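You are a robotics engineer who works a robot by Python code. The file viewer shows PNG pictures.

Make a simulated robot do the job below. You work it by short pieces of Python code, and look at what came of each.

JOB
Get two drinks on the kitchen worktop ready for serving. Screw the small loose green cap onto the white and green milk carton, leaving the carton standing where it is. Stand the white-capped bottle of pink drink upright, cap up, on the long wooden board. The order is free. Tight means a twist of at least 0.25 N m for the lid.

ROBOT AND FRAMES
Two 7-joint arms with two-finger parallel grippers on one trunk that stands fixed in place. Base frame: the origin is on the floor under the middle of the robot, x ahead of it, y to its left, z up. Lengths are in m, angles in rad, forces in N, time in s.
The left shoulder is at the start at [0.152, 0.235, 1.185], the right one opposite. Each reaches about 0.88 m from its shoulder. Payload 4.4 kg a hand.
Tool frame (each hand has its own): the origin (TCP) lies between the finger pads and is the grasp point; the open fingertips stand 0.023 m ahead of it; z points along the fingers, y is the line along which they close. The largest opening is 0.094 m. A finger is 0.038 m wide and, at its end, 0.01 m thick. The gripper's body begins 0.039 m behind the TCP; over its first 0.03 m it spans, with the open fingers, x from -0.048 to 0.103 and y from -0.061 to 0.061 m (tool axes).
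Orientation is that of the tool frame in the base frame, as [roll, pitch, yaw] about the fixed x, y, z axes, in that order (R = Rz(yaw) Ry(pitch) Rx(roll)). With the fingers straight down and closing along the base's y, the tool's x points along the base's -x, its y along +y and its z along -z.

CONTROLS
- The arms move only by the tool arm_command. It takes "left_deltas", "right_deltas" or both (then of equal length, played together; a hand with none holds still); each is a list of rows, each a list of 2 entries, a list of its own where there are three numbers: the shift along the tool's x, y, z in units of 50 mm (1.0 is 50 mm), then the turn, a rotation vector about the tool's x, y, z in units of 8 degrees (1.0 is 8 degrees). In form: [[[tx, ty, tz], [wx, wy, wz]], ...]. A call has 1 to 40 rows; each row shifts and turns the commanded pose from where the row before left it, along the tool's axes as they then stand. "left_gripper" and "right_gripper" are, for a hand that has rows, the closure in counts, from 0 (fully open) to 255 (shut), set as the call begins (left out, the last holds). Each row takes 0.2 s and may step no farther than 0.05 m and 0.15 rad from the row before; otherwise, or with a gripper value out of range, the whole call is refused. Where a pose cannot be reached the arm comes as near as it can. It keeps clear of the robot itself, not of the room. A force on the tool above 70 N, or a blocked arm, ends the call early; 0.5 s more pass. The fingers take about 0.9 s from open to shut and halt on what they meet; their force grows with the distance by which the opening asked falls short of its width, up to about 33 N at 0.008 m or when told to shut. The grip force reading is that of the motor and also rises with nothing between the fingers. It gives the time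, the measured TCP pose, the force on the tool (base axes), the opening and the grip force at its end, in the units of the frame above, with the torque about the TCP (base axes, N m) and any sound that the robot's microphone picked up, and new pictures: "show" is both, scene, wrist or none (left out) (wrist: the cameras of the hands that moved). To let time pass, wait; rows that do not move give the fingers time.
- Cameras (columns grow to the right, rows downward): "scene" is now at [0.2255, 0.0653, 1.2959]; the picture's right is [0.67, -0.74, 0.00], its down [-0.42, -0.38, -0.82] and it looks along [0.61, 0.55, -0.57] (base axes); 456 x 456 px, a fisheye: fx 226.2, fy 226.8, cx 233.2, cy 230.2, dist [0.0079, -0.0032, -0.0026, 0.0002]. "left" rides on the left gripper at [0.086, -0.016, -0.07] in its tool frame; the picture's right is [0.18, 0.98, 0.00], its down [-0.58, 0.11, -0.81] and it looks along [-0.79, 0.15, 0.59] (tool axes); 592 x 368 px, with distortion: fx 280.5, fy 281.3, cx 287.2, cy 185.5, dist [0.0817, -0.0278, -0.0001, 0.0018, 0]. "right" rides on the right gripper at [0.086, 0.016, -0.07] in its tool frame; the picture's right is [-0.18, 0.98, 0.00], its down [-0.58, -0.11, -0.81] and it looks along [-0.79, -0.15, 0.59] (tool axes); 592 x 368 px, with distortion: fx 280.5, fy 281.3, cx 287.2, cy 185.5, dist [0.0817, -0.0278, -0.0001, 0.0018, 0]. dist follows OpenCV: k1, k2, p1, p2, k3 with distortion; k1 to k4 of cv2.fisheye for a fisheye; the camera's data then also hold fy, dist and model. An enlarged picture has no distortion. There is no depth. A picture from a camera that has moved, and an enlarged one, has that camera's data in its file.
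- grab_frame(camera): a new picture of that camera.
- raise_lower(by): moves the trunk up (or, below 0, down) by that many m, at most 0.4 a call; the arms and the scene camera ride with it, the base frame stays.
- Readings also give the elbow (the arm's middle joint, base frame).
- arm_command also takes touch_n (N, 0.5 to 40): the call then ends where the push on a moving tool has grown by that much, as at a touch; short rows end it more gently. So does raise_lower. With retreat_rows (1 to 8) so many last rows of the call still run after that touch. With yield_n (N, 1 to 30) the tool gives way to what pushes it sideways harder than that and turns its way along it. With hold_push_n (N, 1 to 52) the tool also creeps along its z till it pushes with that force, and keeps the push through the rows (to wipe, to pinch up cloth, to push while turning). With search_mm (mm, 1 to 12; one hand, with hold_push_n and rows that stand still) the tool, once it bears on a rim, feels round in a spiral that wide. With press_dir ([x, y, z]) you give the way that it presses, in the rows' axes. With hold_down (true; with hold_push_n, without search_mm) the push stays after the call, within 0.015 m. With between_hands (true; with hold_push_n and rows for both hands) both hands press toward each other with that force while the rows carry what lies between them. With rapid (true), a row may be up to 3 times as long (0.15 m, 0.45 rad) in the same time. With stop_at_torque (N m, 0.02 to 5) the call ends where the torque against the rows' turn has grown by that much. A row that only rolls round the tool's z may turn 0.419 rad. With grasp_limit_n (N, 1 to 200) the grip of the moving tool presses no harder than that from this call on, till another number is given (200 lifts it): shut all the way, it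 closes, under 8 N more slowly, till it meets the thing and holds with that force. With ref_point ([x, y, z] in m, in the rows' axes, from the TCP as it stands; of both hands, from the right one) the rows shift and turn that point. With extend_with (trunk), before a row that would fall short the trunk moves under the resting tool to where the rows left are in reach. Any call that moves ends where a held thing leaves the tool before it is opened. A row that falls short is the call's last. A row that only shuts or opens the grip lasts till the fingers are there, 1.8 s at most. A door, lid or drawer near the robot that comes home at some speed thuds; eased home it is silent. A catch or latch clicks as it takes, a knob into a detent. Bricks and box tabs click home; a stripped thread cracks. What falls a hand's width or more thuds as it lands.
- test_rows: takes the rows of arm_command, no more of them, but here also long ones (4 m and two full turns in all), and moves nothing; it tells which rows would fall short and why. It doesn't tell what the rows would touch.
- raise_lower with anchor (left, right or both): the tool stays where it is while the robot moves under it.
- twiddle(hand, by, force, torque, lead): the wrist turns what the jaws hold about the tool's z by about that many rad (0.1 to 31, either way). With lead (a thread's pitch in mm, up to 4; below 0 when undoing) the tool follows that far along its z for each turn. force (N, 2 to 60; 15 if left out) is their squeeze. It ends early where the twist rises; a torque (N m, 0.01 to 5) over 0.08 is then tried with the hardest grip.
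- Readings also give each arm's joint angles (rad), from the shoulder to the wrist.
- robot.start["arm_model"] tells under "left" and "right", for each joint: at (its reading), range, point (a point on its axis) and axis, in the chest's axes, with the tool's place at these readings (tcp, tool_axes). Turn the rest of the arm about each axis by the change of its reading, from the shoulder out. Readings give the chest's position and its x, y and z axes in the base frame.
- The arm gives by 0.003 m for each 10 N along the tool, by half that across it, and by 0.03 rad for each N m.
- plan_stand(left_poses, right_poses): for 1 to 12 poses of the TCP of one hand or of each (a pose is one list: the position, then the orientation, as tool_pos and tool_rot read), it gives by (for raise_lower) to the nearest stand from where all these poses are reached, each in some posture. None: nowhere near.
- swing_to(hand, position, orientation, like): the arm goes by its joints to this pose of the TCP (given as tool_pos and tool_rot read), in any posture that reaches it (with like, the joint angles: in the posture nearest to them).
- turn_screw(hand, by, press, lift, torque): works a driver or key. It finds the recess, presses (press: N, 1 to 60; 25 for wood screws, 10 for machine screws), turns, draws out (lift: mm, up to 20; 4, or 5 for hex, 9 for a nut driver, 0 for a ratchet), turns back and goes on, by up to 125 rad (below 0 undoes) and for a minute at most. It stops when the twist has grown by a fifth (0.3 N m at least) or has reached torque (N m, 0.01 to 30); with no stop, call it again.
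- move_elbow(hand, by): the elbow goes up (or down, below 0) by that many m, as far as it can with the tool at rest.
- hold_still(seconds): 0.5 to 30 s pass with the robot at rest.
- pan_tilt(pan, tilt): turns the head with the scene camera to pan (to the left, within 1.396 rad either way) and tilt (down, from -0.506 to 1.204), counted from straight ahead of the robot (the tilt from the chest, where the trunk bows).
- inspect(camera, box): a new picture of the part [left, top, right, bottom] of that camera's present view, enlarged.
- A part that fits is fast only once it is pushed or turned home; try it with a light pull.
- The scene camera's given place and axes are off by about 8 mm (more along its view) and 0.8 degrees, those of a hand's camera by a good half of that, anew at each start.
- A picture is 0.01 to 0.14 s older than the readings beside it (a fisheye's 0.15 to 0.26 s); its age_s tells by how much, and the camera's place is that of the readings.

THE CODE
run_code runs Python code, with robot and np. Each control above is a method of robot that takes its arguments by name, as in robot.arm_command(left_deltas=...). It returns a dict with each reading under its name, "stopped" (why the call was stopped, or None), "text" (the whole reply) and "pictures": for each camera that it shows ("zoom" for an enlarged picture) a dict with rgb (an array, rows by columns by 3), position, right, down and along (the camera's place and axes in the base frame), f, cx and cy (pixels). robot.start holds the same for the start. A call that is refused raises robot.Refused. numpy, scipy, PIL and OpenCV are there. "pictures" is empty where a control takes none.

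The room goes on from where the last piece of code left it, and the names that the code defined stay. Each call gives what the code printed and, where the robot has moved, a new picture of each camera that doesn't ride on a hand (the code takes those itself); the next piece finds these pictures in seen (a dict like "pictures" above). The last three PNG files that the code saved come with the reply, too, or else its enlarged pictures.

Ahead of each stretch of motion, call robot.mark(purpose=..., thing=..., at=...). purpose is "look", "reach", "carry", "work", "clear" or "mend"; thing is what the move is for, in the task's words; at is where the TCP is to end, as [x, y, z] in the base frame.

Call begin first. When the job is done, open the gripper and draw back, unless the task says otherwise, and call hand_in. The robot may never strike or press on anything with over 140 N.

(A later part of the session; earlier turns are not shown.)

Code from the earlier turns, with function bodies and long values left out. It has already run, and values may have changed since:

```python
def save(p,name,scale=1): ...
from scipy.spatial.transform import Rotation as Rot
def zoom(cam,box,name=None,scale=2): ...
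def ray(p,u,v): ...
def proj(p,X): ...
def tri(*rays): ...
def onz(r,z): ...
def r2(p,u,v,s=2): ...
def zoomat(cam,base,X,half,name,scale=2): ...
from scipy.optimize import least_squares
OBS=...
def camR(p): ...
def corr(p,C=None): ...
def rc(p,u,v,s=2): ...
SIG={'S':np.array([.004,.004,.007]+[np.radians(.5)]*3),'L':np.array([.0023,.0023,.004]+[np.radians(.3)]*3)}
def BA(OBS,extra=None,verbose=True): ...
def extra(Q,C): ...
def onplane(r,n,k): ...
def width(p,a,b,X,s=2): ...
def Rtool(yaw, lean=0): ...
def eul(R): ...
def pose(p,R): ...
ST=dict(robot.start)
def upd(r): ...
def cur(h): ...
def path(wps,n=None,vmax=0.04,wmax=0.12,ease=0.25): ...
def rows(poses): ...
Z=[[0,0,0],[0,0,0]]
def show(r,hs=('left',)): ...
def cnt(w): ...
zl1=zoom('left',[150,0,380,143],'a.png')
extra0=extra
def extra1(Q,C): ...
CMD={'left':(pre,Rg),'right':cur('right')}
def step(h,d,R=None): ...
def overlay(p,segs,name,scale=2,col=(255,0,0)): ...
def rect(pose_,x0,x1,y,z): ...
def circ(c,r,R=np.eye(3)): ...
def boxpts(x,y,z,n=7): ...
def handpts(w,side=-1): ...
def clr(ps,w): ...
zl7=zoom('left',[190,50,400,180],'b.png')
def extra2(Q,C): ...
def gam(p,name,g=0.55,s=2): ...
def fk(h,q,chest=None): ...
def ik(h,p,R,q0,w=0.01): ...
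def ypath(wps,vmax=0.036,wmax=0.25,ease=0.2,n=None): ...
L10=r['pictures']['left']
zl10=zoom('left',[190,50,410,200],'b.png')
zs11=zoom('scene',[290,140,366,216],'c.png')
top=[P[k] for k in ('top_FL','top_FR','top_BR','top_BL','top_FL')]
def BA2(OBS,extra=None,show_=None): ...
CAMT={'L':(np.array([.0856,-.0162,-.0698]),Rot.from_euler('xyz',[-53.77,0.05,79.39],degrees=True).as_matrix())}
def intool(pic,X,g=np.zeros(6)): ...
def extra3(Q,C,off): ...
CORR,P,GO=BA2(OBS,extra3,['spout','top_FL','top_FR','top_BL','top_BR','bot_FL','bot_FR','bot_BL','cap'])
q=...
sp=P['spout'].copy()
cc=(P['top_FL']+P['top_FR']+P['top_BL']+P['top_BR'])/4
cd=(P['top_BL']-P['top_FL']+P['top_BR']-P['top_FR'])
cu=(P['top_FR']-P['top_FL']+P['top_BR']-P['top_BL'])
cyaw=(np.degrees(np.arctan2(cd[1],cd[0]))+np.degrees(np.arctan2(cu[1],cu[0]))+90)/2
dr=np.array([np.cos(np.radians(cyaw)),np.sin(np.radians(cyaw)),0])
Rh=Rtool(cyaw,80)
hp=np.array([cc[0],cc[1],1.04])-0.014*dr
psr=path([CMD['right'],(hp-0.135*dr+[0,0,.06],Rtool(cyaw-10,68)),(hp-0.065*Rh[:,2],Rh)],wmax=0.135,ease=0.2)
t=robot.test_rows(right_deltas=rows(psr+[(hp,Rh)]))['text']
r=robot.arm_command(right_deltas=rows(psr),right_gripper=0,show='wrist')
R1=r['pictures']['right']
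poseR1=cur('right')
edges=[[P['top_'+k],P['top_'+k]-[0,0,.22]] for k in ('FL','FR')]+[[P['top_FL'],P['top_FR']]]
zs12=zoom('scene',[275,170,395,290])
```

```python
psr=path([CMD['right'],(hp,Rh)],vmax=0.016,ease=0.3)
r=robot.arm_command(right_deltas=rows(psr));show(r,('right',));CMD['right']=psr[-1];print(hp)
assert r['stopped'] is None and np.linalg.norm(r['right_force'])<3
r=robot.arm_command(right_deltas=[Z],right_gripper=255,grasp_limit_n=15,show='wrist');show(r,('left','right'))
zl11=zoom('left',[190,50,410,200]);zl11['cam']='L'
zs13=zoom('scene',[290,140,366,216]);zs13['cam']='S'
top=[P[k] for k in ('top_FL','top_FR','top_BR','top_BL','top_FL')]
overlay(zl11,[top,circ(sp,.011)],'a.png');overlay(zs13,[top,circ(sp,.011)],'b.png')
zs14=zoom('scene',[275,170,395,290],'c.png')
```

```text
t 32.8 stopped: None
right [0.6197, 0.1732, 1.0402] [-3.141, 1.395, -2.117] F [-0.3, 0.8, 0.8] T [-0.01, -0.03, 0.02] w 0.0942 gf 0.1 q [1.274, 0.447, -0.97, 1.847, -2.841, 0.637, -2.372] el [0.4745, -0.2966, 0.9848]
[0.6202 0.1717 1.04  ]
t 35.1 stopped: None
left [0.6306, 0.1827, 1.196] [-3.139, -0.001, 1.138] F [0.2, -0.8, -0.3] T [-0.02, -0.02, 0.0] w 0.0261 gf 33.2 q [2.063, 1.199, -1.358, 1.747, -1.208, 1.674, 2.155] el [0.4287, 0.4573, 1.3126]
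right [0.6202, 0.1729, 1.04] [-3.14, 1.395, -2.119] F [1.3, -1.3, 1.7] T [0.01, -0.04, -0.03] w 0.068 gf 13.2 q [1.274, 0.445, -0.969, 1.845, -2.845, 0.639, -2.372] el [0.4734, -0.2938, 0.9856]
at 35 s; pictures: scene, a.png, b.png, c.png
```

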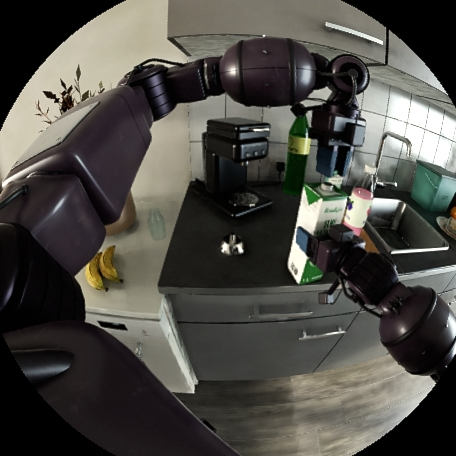

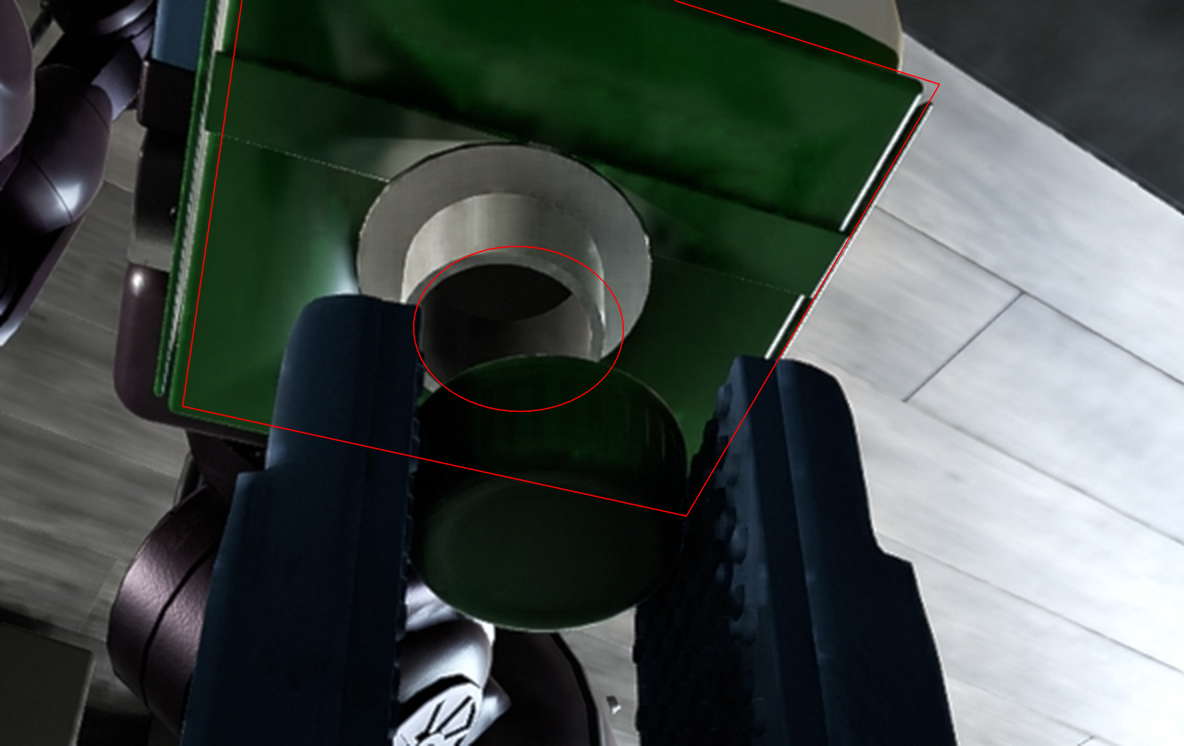

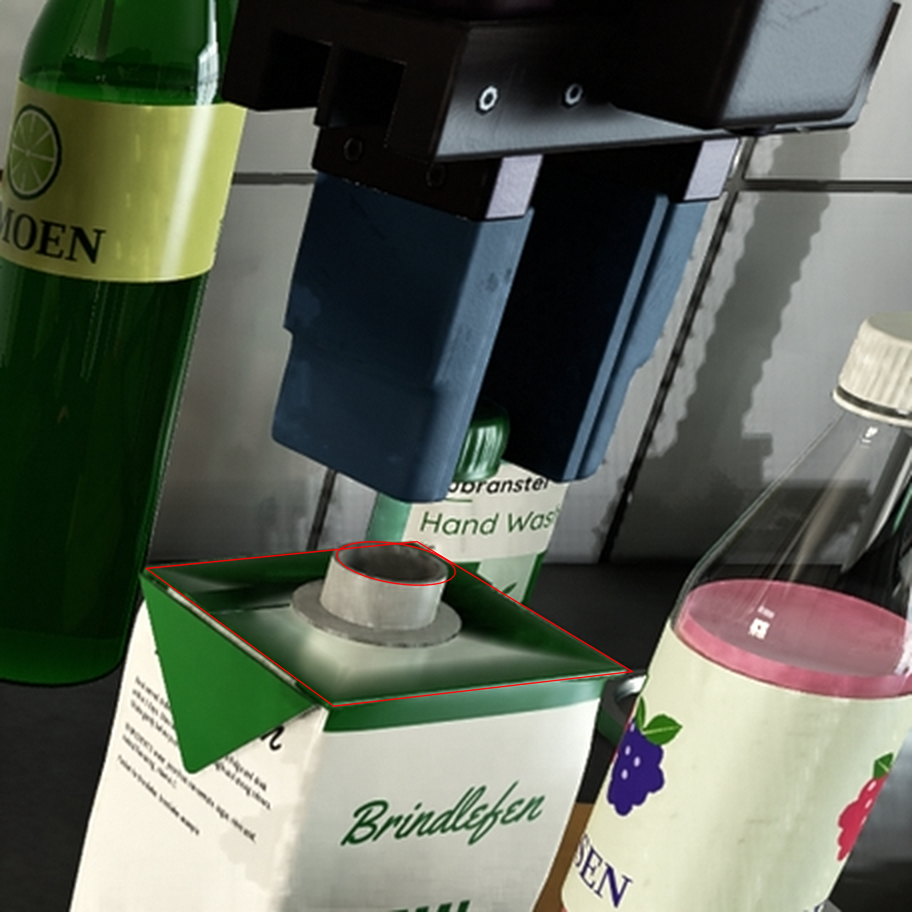

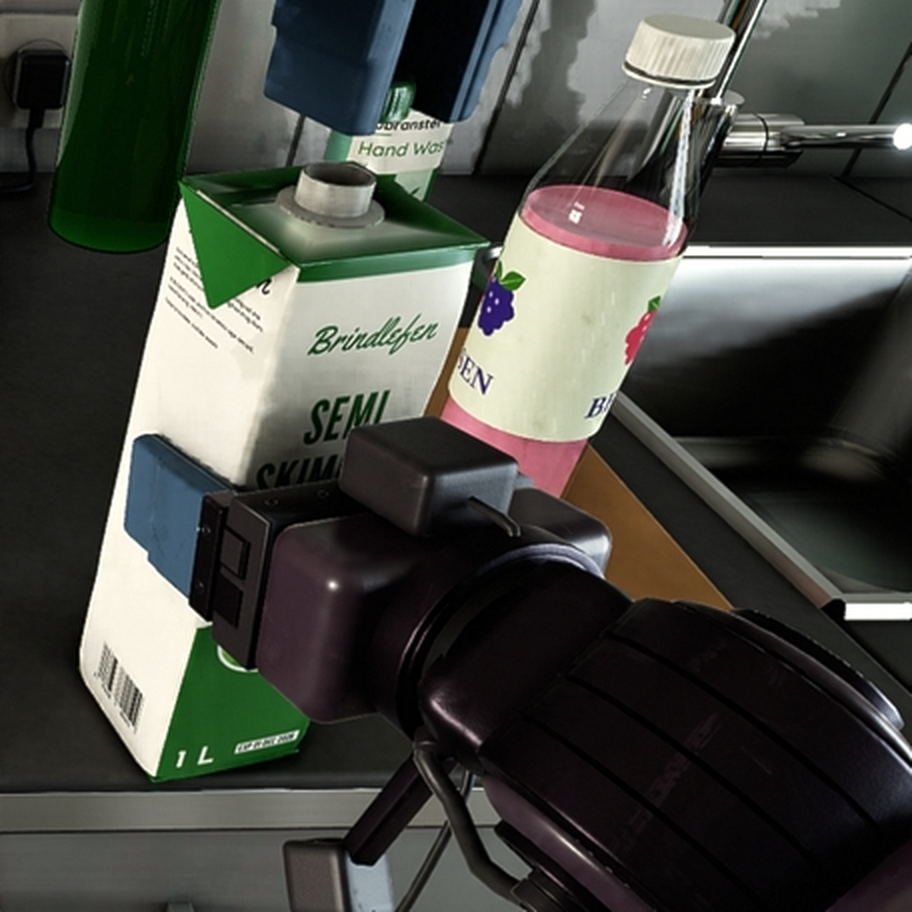

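```python
def toolpose(pic):
    t,Rm=CAMT[pic['cam']];R=camR(pic)@Rm.T;return pic['position']-R@t,R
tp=toolpose(zl11);print(tp[0],eul(tp[1]),cur('left')[0],fk('left',ST['left_joint angles'])[0])
sp2,e=tri(rc(zl11,505,339),rc(zs13,390,564));print(sp2,e,intool(zl11,sp2))
print(intool(zl11,onz(rc(zl11,505,339),sp[2])))
def capsegs(tp,c):
    p,R=tp;c=np.array(c)
    return [circ(p+R@(c-[0,0,h]),rr,R) for h,rr in ((0,.0136),(.0088,.0135),(.011,.0120))]
ct=[0.0003,0,.024]
sg=capsegs(tp,ct)+[rect(tp,-.0183,.0183,.0138,.0226),circ(sp2,.0107)]
def ov2(p,sg,name,g=.6):
    q=dict(p);q['rgb']=255*(np.asarray(p['rgb'])/255.)**g;overlay(q,sg,name)
ov2(zl11,sg,'a.png');ov2(zs13,sg,'b.png')
```

```text
[0.6301 0.1831 1.1966] [-3.1355 -0.003   1.1361] [0.6306 0.1827 1.196 ] [0.6309 0.183  1.197 ]
[0.626  0.1836 1.1519] [0.00029909659295790624, 0.0002990965929577667] [-0.0014 -0.0037  0.0448]
[-0.0019 -0.0034  0.045 ]
at 35 s; pictures: a.png, b.png
```

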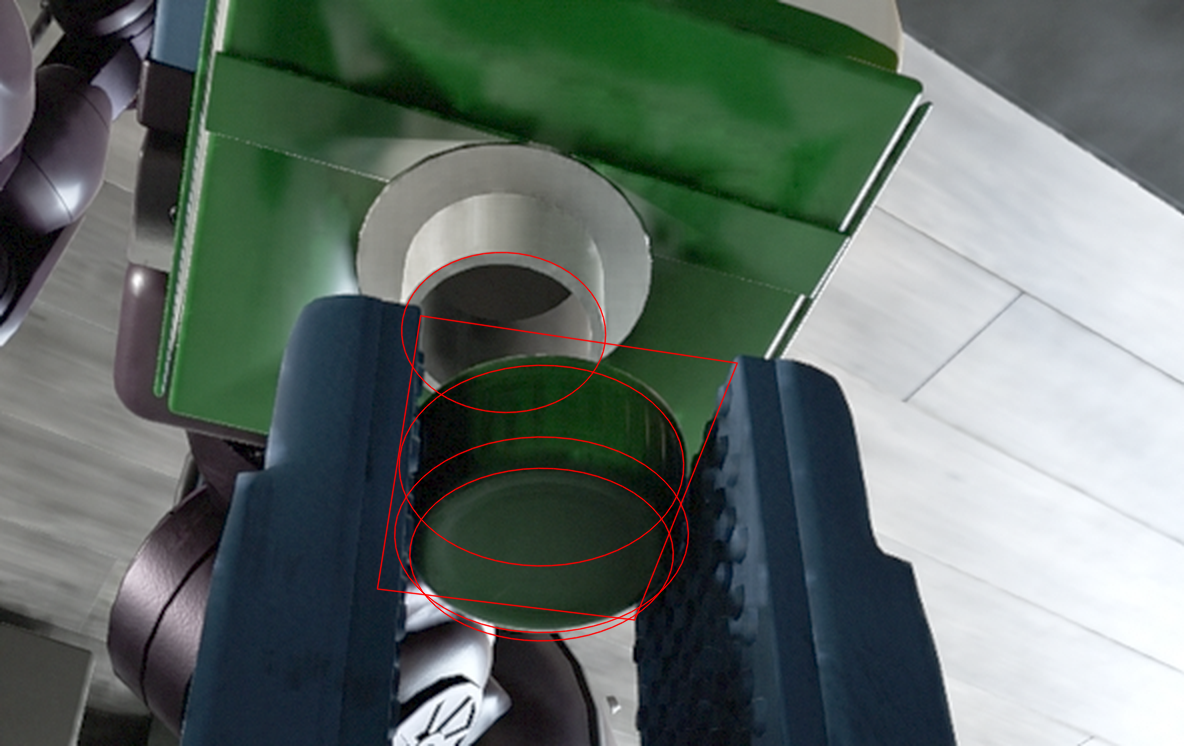

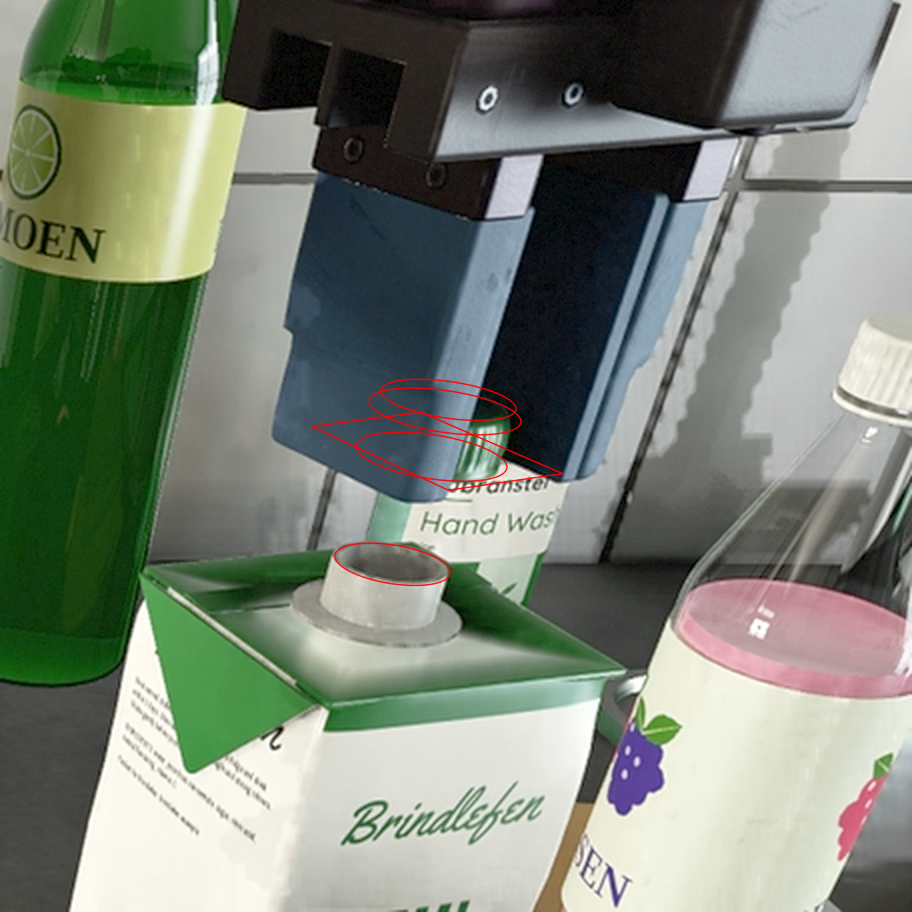

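```python
ct=np.array([.0011,.0003,.0246])
d=sp2-(tp[0]+tp[1]@ct);print(d)
p0,Rs=CMD['left']
tg=p0+[d[0],d[1],d[2]+0.004]
robot.mark(purpose='carry',thing='small loose green cap',at=[float(sp2[0]),float(sp2[1]),1.171])
ps=path([CMD['left'],(p0+[d[0]*.9,d[1]*.9,d[2]*.4],Rs),(tg,Rs)],vmax=0.006,ease=0.3)
r=robot.arm_command(left_deltas=rows(ps));show(r,('left','right'));CMD['left']=ps[-1];print(tg)
zl12=zoom('left',[210,75,380,185]);zl12['cam']='L'
zs15=zoom('scene',[290,145,366,221]);zs15['cam']='S'
tp=toolpose(zl12);print(tp[0],intool(zl12,sp2))
gam(zl12,'a.png',.6);gam(zs15,'b.png',.6)
sg=capsegs(tp,ct)+[circ(sp2,.0107),circ(sp2-[0,0,.0098],.0112),circ(sp2-[0,0,.0098],.0165)]
ov2(zl12,sg,'c.png')
```

```text
[-0.0048 -0.0005 -0.0201]
t 36.3 stopped: None
left [0.6242, 0.181, 1.1816] [-3.137, -0.001, 1.138] F [0.6, -0.1, -0.6] T [0.02, -0.03, 0.03] w 0.0261 gf 33.1 q [2.042, 1.208, -1.361, 1.787, -1.222, 1.648, 2.176] el [0.4237, 0.4652, 1.3071]
right [0.6202, 0.1728, 1.04] [3.141, 1.394, -2.124] F [1.8, -0.7, 0.5] T [0.01, -0.05, 0.0] w 0.068 gf 13.3 q [1.272, 0.445, -0.969, 1.847, -2.845, 0.639, -2.37] el [0.4749, -0.2956, 0.983]
[0.6242 0.1831 1.1809]
[0.6253 0.182  1.1814] [0.0016 0.     0.0295]
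at 36 s; pictures: scene, a.png, b.png, c.png
```

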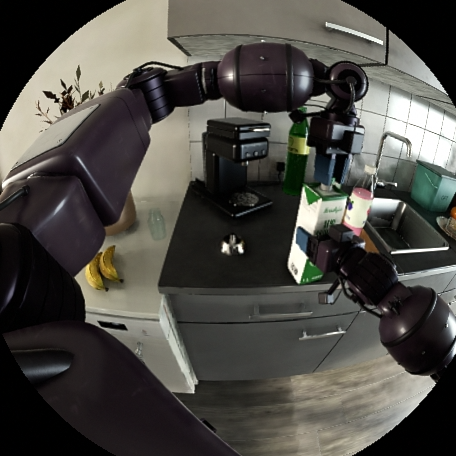

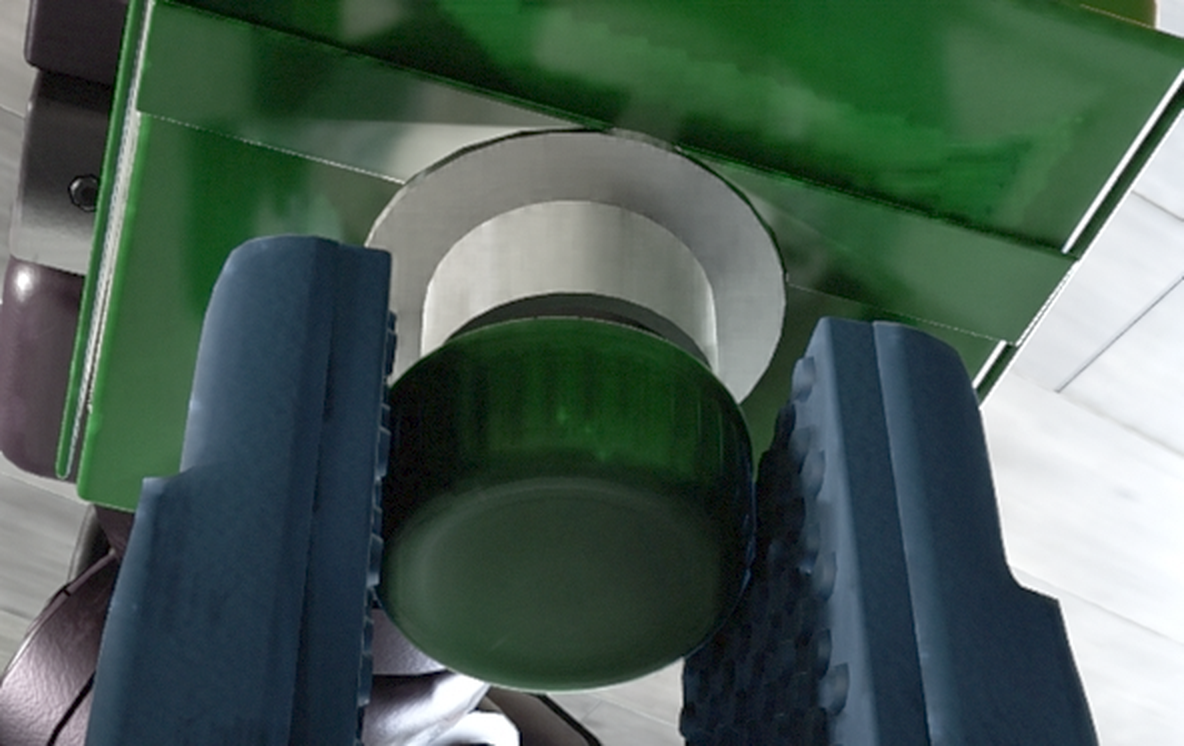

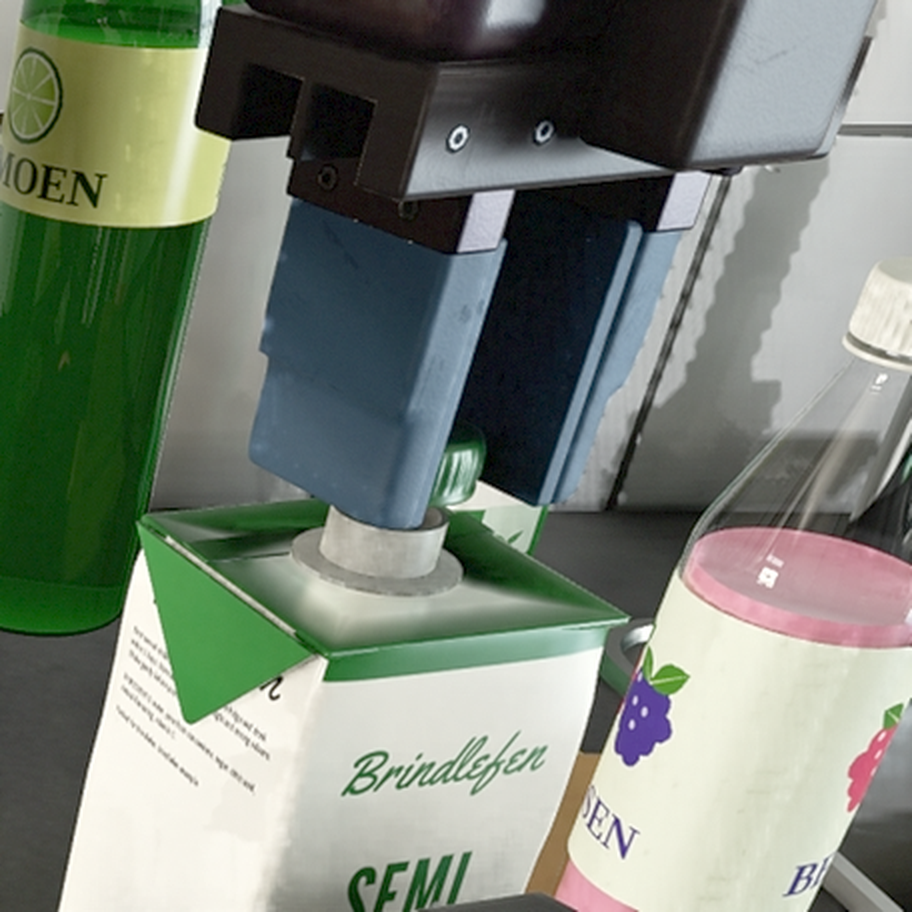

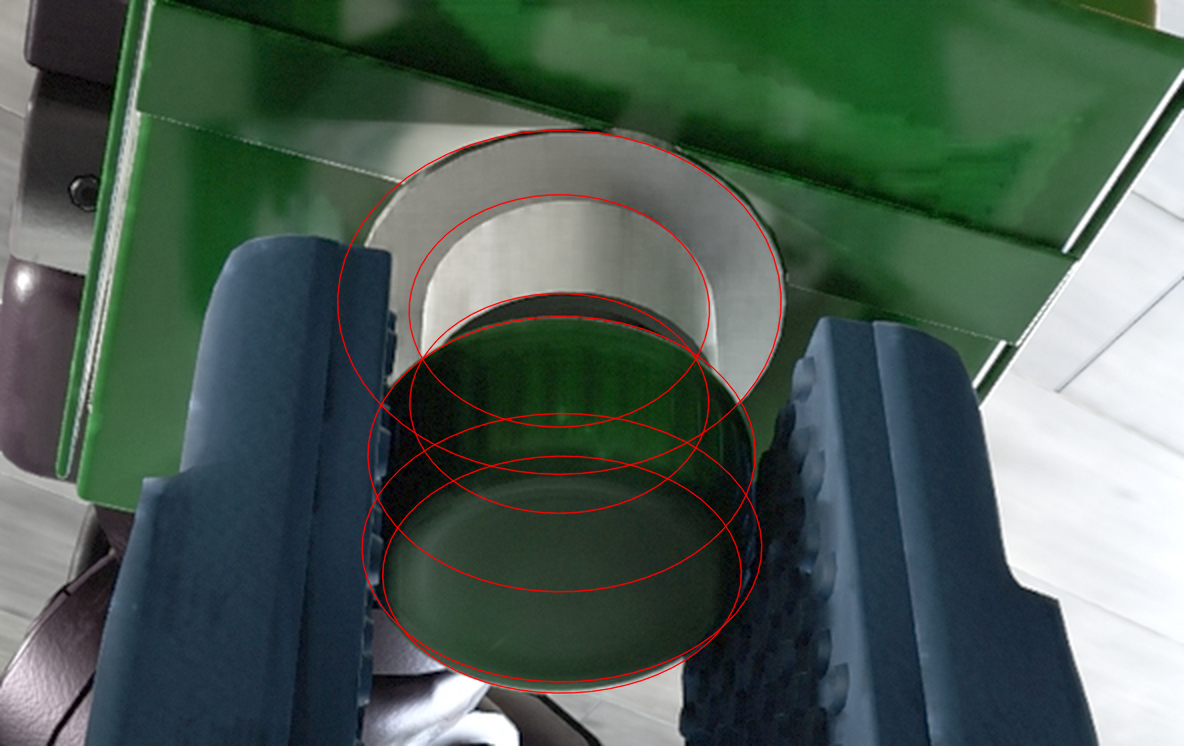

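```python
ps=[CMD['left']]+[step('left',[.0006,.0008,-d]) for d in np.arange(.0015,.0145,.00125)]
r=robot.arm_command(left_deltas=rows(ps),touch_n=4.0);show(r,('left','right'))
zl13=zoom('left',[210,75,380,185]);zl13['cam']='L'
zs16=zoom('scene',[290,145,366,221]);zs16['cam']='S'
tp=toolpose(zl13);print(tp[0],intool(zl13,sp2),fk('left',ST['left_joint angles'])[0],ps[-1][0])
gam(zl13,'a.png',.6);gam(zs16,'b.png',.6)
sg=capsegs(tp,ct)+[circ(sp2-[0,0,.0098],.0110),circ(sp2-[0,0,.0098],.0162)]
ov2(zl13,sg,'c.png')
```

```text
t 38.9 stopped: stopped in row 10 (left hand): the force on the tool changed by as much as was asked; the commanded pose now lies on the row's line, as far along as the tool got
left [0.6255, 0.1843, 1.1719] [3.137, -0.001, 1.136] F [1.0, -0.4, 0.5] T [-0.04, -0.01, -0.03] w 0.0261 gf 33.0 q [2.025, 1.213, -1.363, 1.801, -1.236, 1.627, 2.178] el [0.424, 0.467, 1.3012]
right [0.6197, 0.1733, 1.0399] [3.136, 1.396, -2.125] F [-0.1, 0.2, 0.1] T [0.02, 0.01, 0.03] w 0.068 gf 12.6 q [1.274, 0.445, -0.969, 1.847, -2.843, 0.639, -2.37] el [0.4749, -0.2956, 0.983]
[0.6243 0.1845 1.1722] [-0.0001  0.0019  0.0203] [0.6253 0.1832 1.1725] [0.6248 0.1839 1.1669]
at 39 s; pictures: scene, a.png, b.png, c.png
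```

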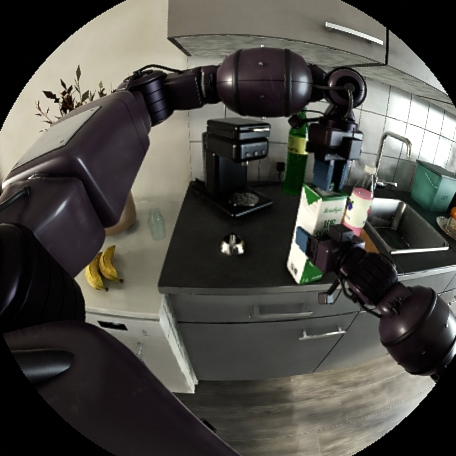

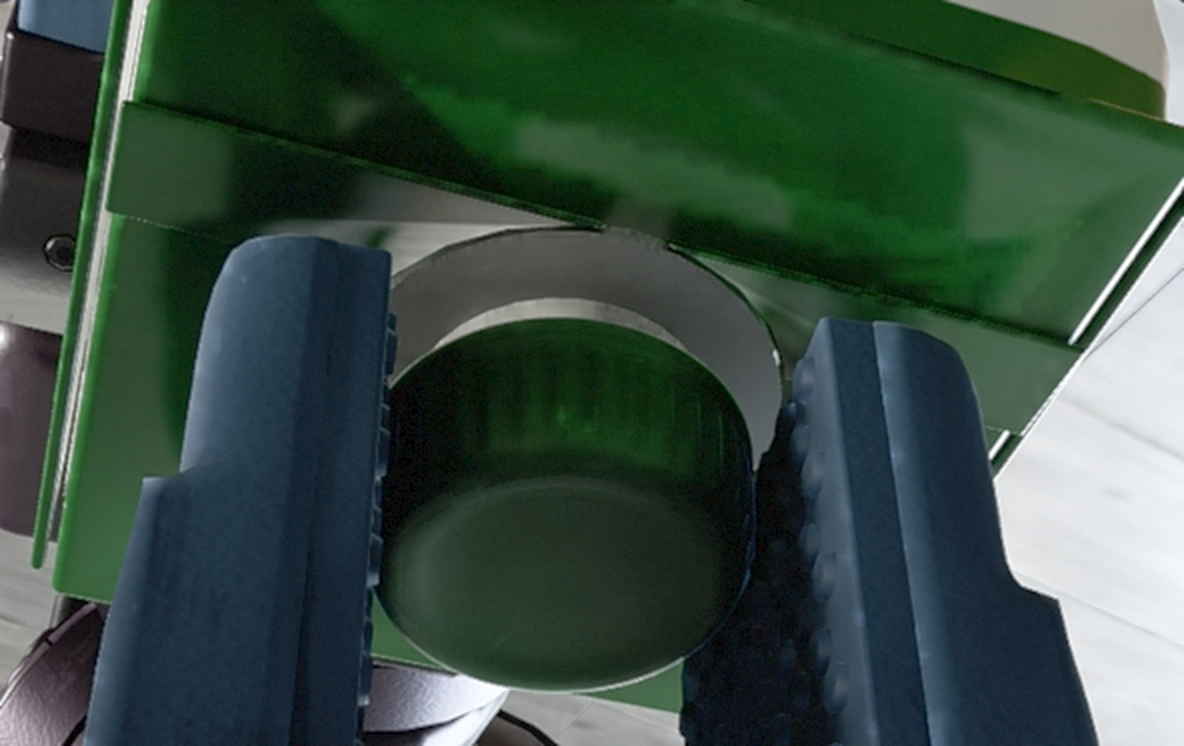

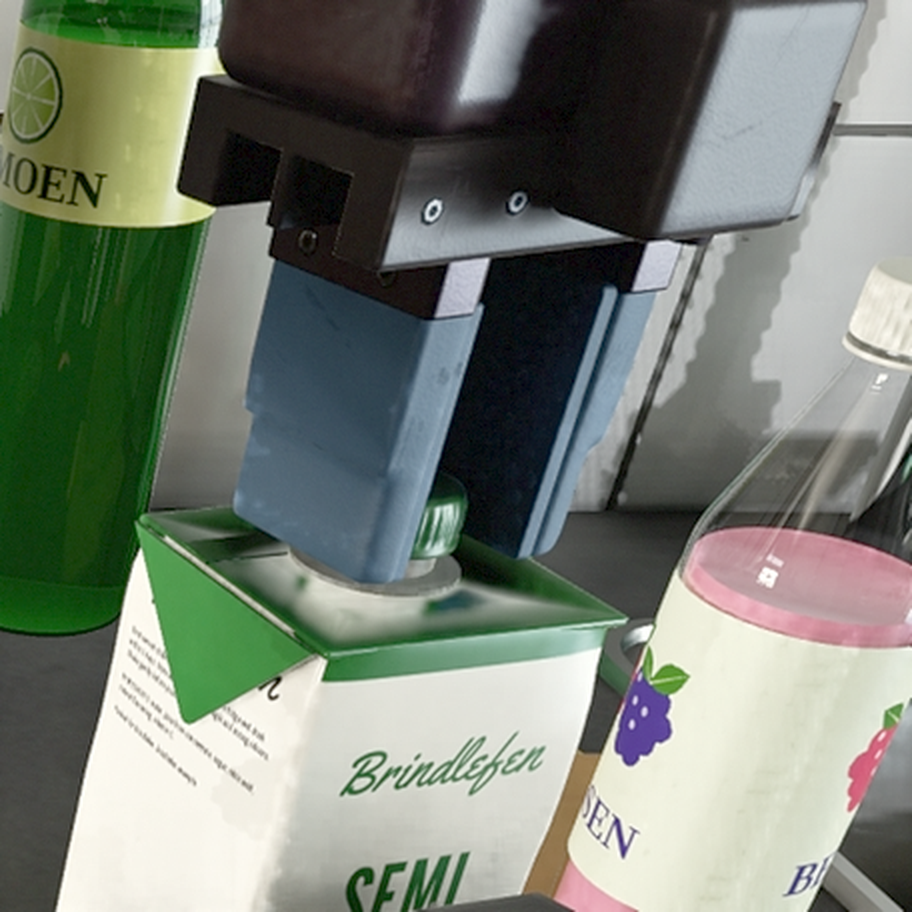

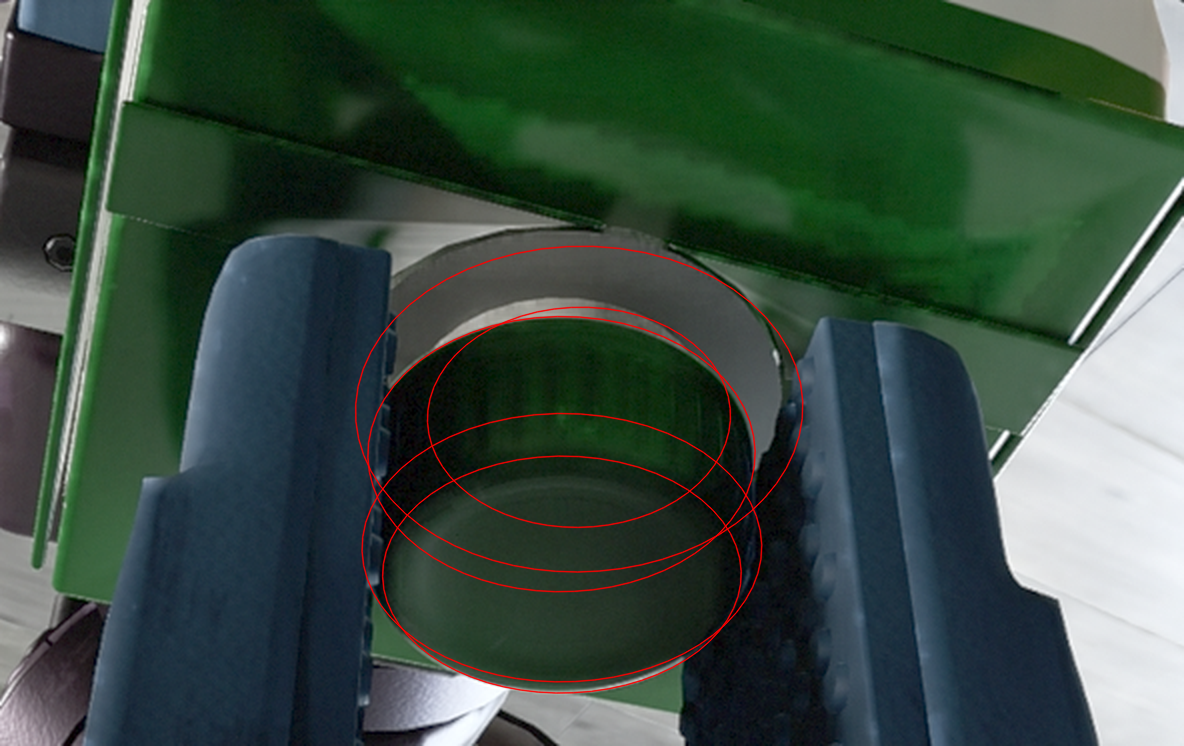

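```python
robot.mark(purpose='work',thing='small loose green cap',at=[float(sp2[0]),float(sp2[1]),1.169])
turn=[3,6]+[8.3]*29+[6,3]
r=robot.arm_command(left_deltas=[[[0,0,0],[0,0,a/8]] for a in turn],hold_push_n=6,stop_at_torque=0.2,ref_point=[0.0008,0,0],grasp_limit_n=20)
print(r['text']);upd(r)
def yaw(): 
    R=cur('left')[1];return np.degrees(np.arctan2(-R[1,0],-R[0,0]))
print('yaw',yaw(),fk('left',ST['left_joint angles'])[0])
zl14=zoom('left',[210,75,380,185]);zl14['cam']='L'
zs17=zoom('scene',[290,145,366,221]);zs17['cam']='S'
print(toolpose(zl14)[0])
gam(zl14,'a.png',.6);gam(zs17,'b.png',.6)
```

```text
t: 46.0
left_tool_pos: [0.6261, 0.185, 1.1694]
left_tool_rot: [-3.14, 0.004, 2.989]
left_force: [0.7, 1.4, -1.1]
left_torque: [0.08, 0.0, -0.2]
left_width: 0.0262
left_gripper_force: 20.8
left_joint angles: [1.728, 1.121, -0.941, 1.792, -1.391, 1.859, -2.194]
left_elbow: [0.4487, 0.4661, 1.2263]
right_tool_pos: [0.6176, 0.1721, 1.0408]
right_tool_rot: [-3.125, 1.394, -2.101]
right_force: [-0.1, 0.1, 0.4]
right_torque: [0.03, 0.0, 0.24]
right_width: 0.068
right_gripper_force: 13.1
right_joint angles: [1.276, 0.447, -0.97, 1.848, -2.843, 0.639, -2.372]
right_elbow: [0.4749, -0.2937, 0.9858]
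left joints allow a turn about the tool's z of: [0.698, -5.236]
trunk travel left (down, up): [-0.174, 0.215]
chest position: [0.107, 0.0001, 1.1668]
chest axes: [[0.9561, -0.0001, -0.2932], [0.0, 1.0, -0.0002], [0.2932, 0.0002, 0.9561]]
head pan, tilt: [0.74, 0.606]
stopped in row 33 (left hand): the torque grew by the amount asked; the commanded pose is now the measured one
yaw -8.742915035396948 [0.6268 0.1848 1.1696]
[0.6255 0.1847 1.1703]
at 46 s; pictures: scene, a.png, b.png
```

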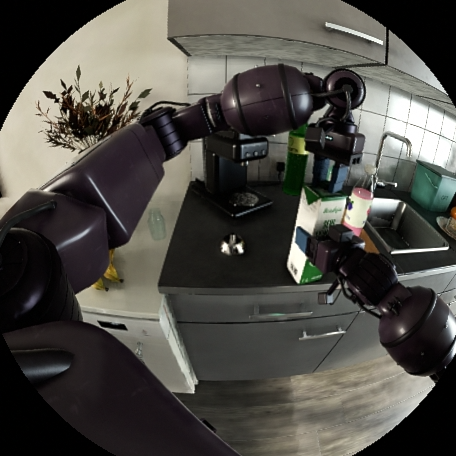

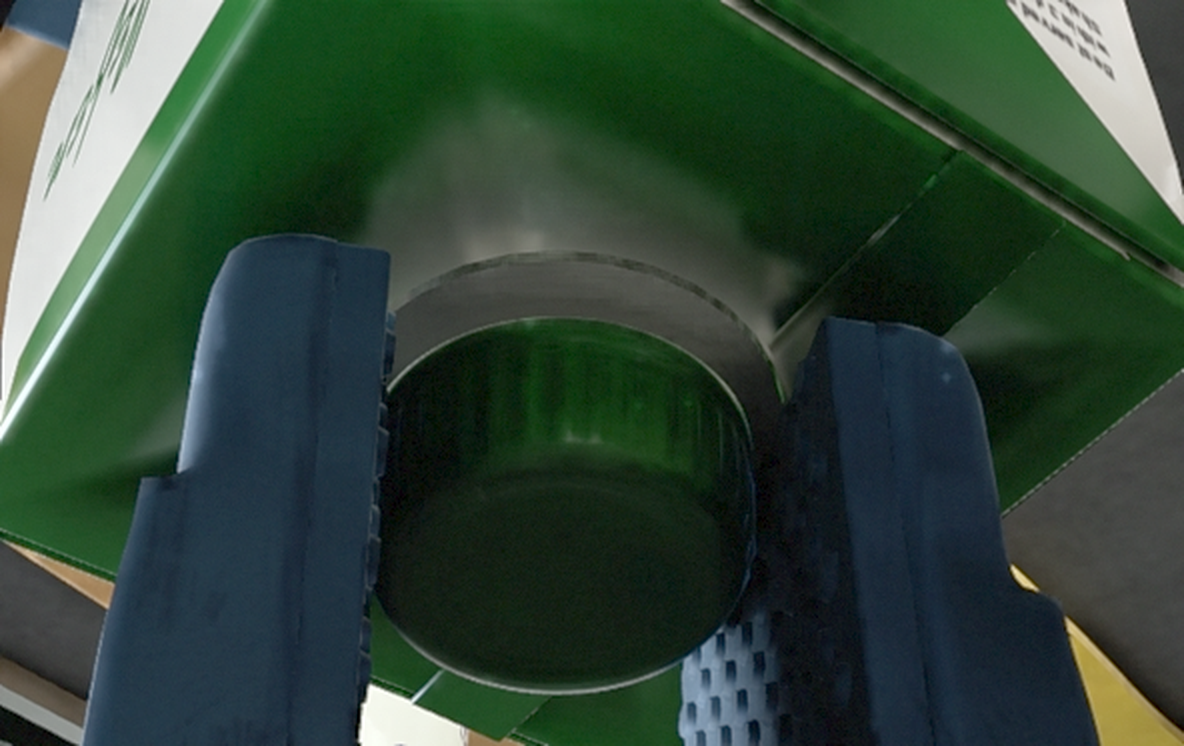

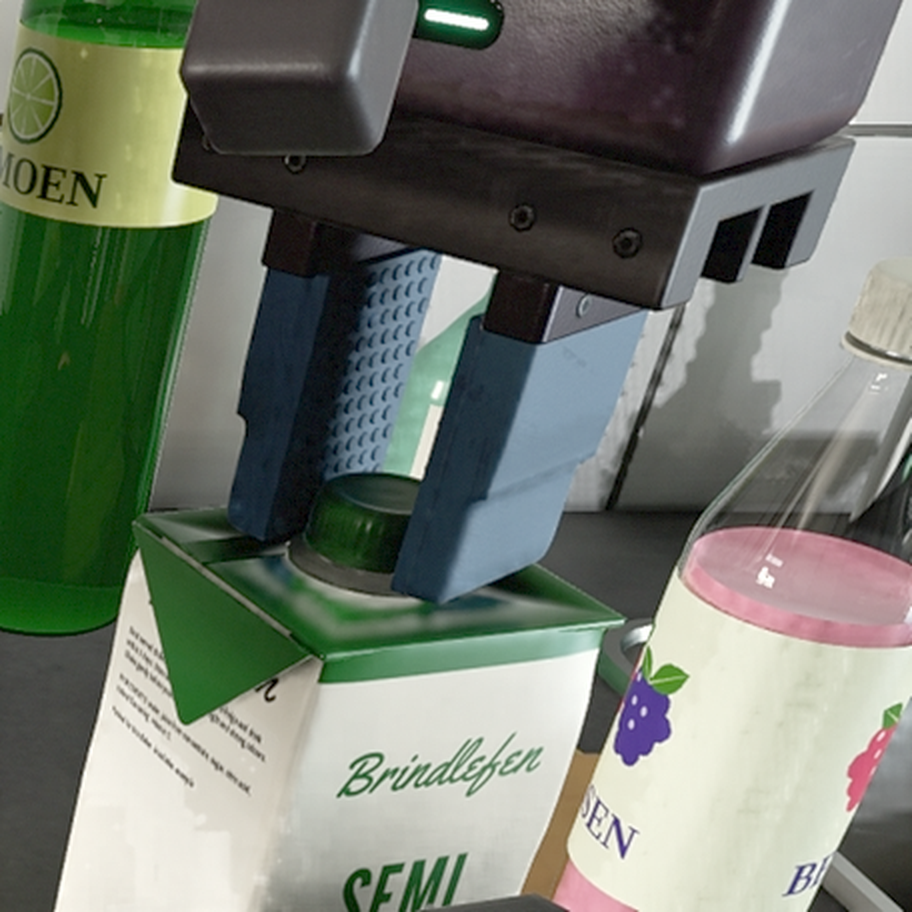

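```python
turn=[0]+[1.2]*10+[0,0,0]
r=robot.arm_command(left_deltas=[[[0,0,0],[0,0,a/8]] for a in turn],hold_push_n=4,stop_at_torque=0.17,ref_point=[0.0008,0,0],grasp_limit_n=200,left_gripper=255)
print(r['text']);upd(r)
print('yaw',yaw(),fk('left',ST['left_joint angles'])[0])
zl15=zoom('left',[210,75,380,185]);zl15['cam']='L'
zs18=zoom('scene',[255,85,385,215]);zs18['cam']='S'
gam(zl15,'a.png',.6);gam(zs18,'b.png',.6)
```

```text
t: 47.3
left_tool_pos: [0.626, 0.1846, 1.1694]
left_tool_rot: [3.137, 0.003, 2.964]
left_force: [1.1, 0.1, -1.3]
left_torque: [0.03, 0.0, -0.16]
left_width: 0.026
left_gripper_force: 32.1
left_joint angles: [1.728, 1.119, -0.939, 1.792, -1.395, 1.862, -2.217]
left_elbow: [0.4484, 0.4649, 1.2261]
right_tool_pos: [0.6174, 0.172, 1.0409]
right_tool_rot: [-3.124, 1.395, -2.109]
right_force: [0.5, -1.5, -0.1]
right_torque: [-0.02, 0.02, 0.15]
right_width: 0.068
right_gripper_force: 12.9
right_joint angles: [1.271, 0.442, -0.967, 1.85, -2.855, 0.651, -2.368]
right_elbow: [0.471, -0.2947, 0.984]
left joints allow a turn about the tool's z of: [0.698, -5.236]
trunk travel left (down, up): [-0.174, 0.215]
chest position: [0.107, -0.0001, 1.1668]
chest axes: [[0.9561, 0.0, -0.2931], [0.0, 1.0, 0.0], [0.2931, 0.0, 0.9561]]
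head pan, tilt: [0.74, 0.606]
stopped in row 5 (left hand): the torque grew by the amount asked; the commanded pose is now the measured one
yaw -10.175309523224003 [0.6271 0.1843 1.1701]
at 47 s; pictures: scene, a.png, b.png
```

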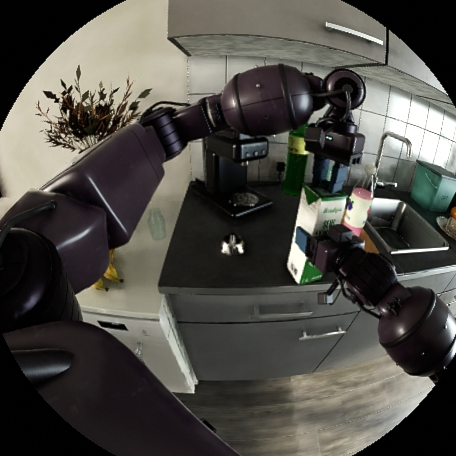

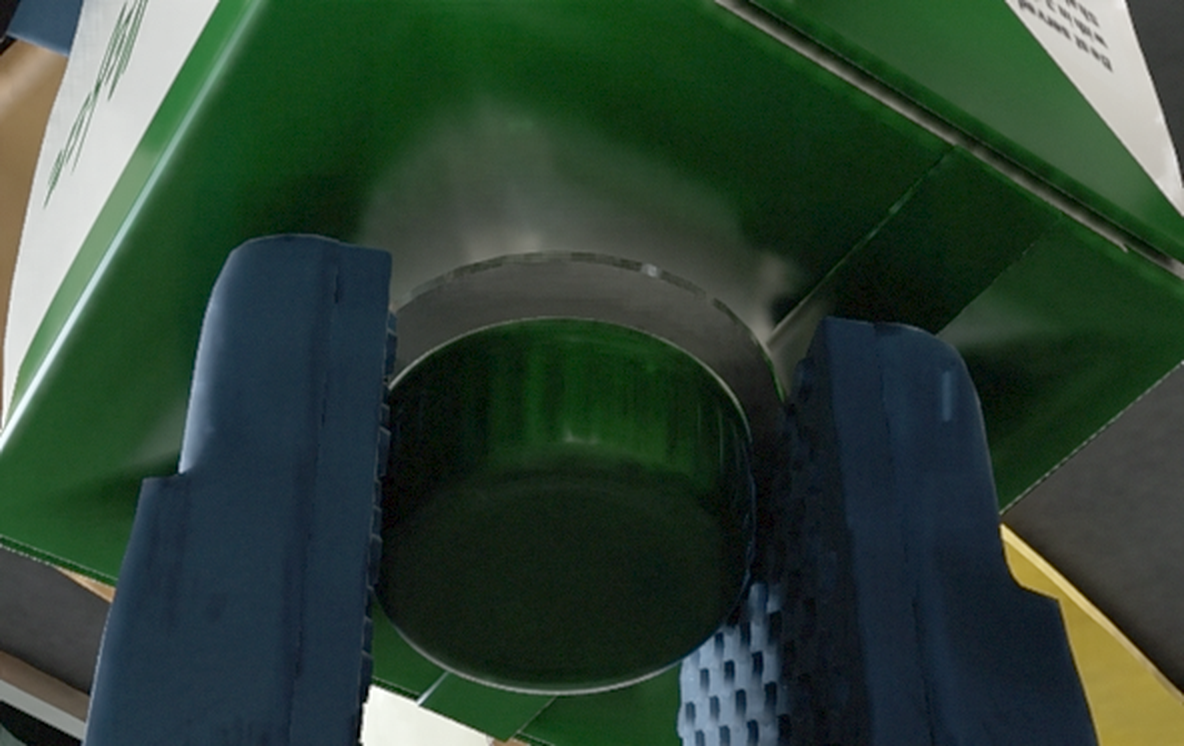

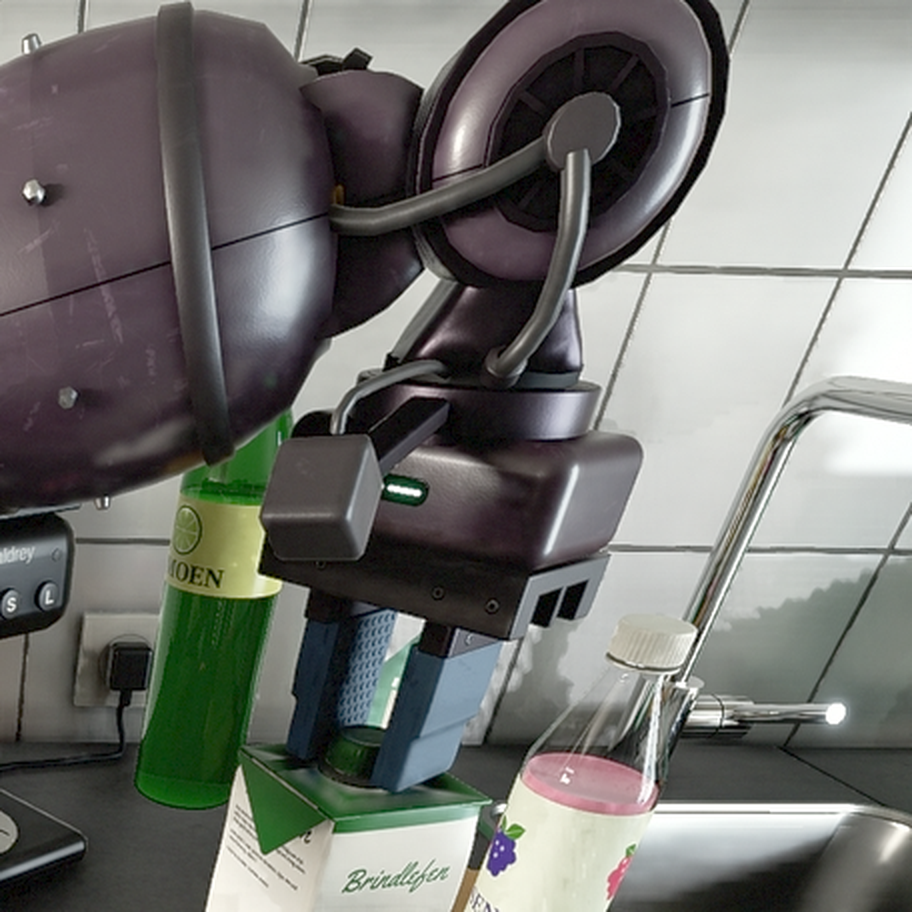

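```python
turn=[1.0]*7+[0,0,0]
r=robot.arm_command(left_deltas=[[[0,0,0],[0,0,a/8]] for a in turn],hold_push_n=3,stop_at_torque=0.33,ref_point=[0.0008,0,0])
print(r['text']);upd(r)
print('yaw',yaw(),fk('left',ST['left_joint angles'])[0])
zl16=zoom('left',[210,75,380,185]);zl16['cam']='L'
zs19=zoom('scene',[255,85,385,215]);zs19['cam']='S'
gam(zl16,'a.png',.6);gam(zs19,'b.png',.6)
```

```text
t: 49.8
left_tool_pos: [0.6262, 0.183, 1.169]
left_tool_rot: [3.137, 0.003, 2.898]
left_force: [0.6, -0.6, -0.7]
left_torque: [0.05, -0.02, -0.13]
left_width: 0.026
left_gripper_force: 32.3
left_joint angles: [1.724, 1.115, -0.934, 1.792, -1.398, 1.866, -2.285]
left_elbow: [0.449, 0.4645, 1.2275]
right_tool_pos: [0.6173, 0.1718, 1.0408]
right_tool_rot: [-3.135, 1.392, -2.132]
right_force: [0.2, 0.0, 0.3]
right_torque: [0.0, 0.05, 0.1]
right_width: 0.068
right_gripper_force: 12.6
right_joint angles: [1.265, 0.436, -0.962, 1.854, -2.866, 0.663, -2.363]
right_elbow: [0.4732, -0.2904, 0.9847]
left joints allow a turn about the tool's z of: [0.698, -5.411]
trunk travel left (down, up): [-0.174, 0.215]
chest position: [0.1069, -0.0001, 1.1669]
chest axes: [[0.9561, 0.0, -0.293], [0.0, 1.0, 0.0], [0.293, 0.0, 0.9561]]
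head pan, tilt: [0.74, 0.606]
stopped in row 7 (left hand): the torque grew by the amount asked; the commanded pose is now the measured one
yaw -13.956830971087427 [0.6269 0.1836 1.1696]
at 50 s; pictures: scene, a.png, b.png
```

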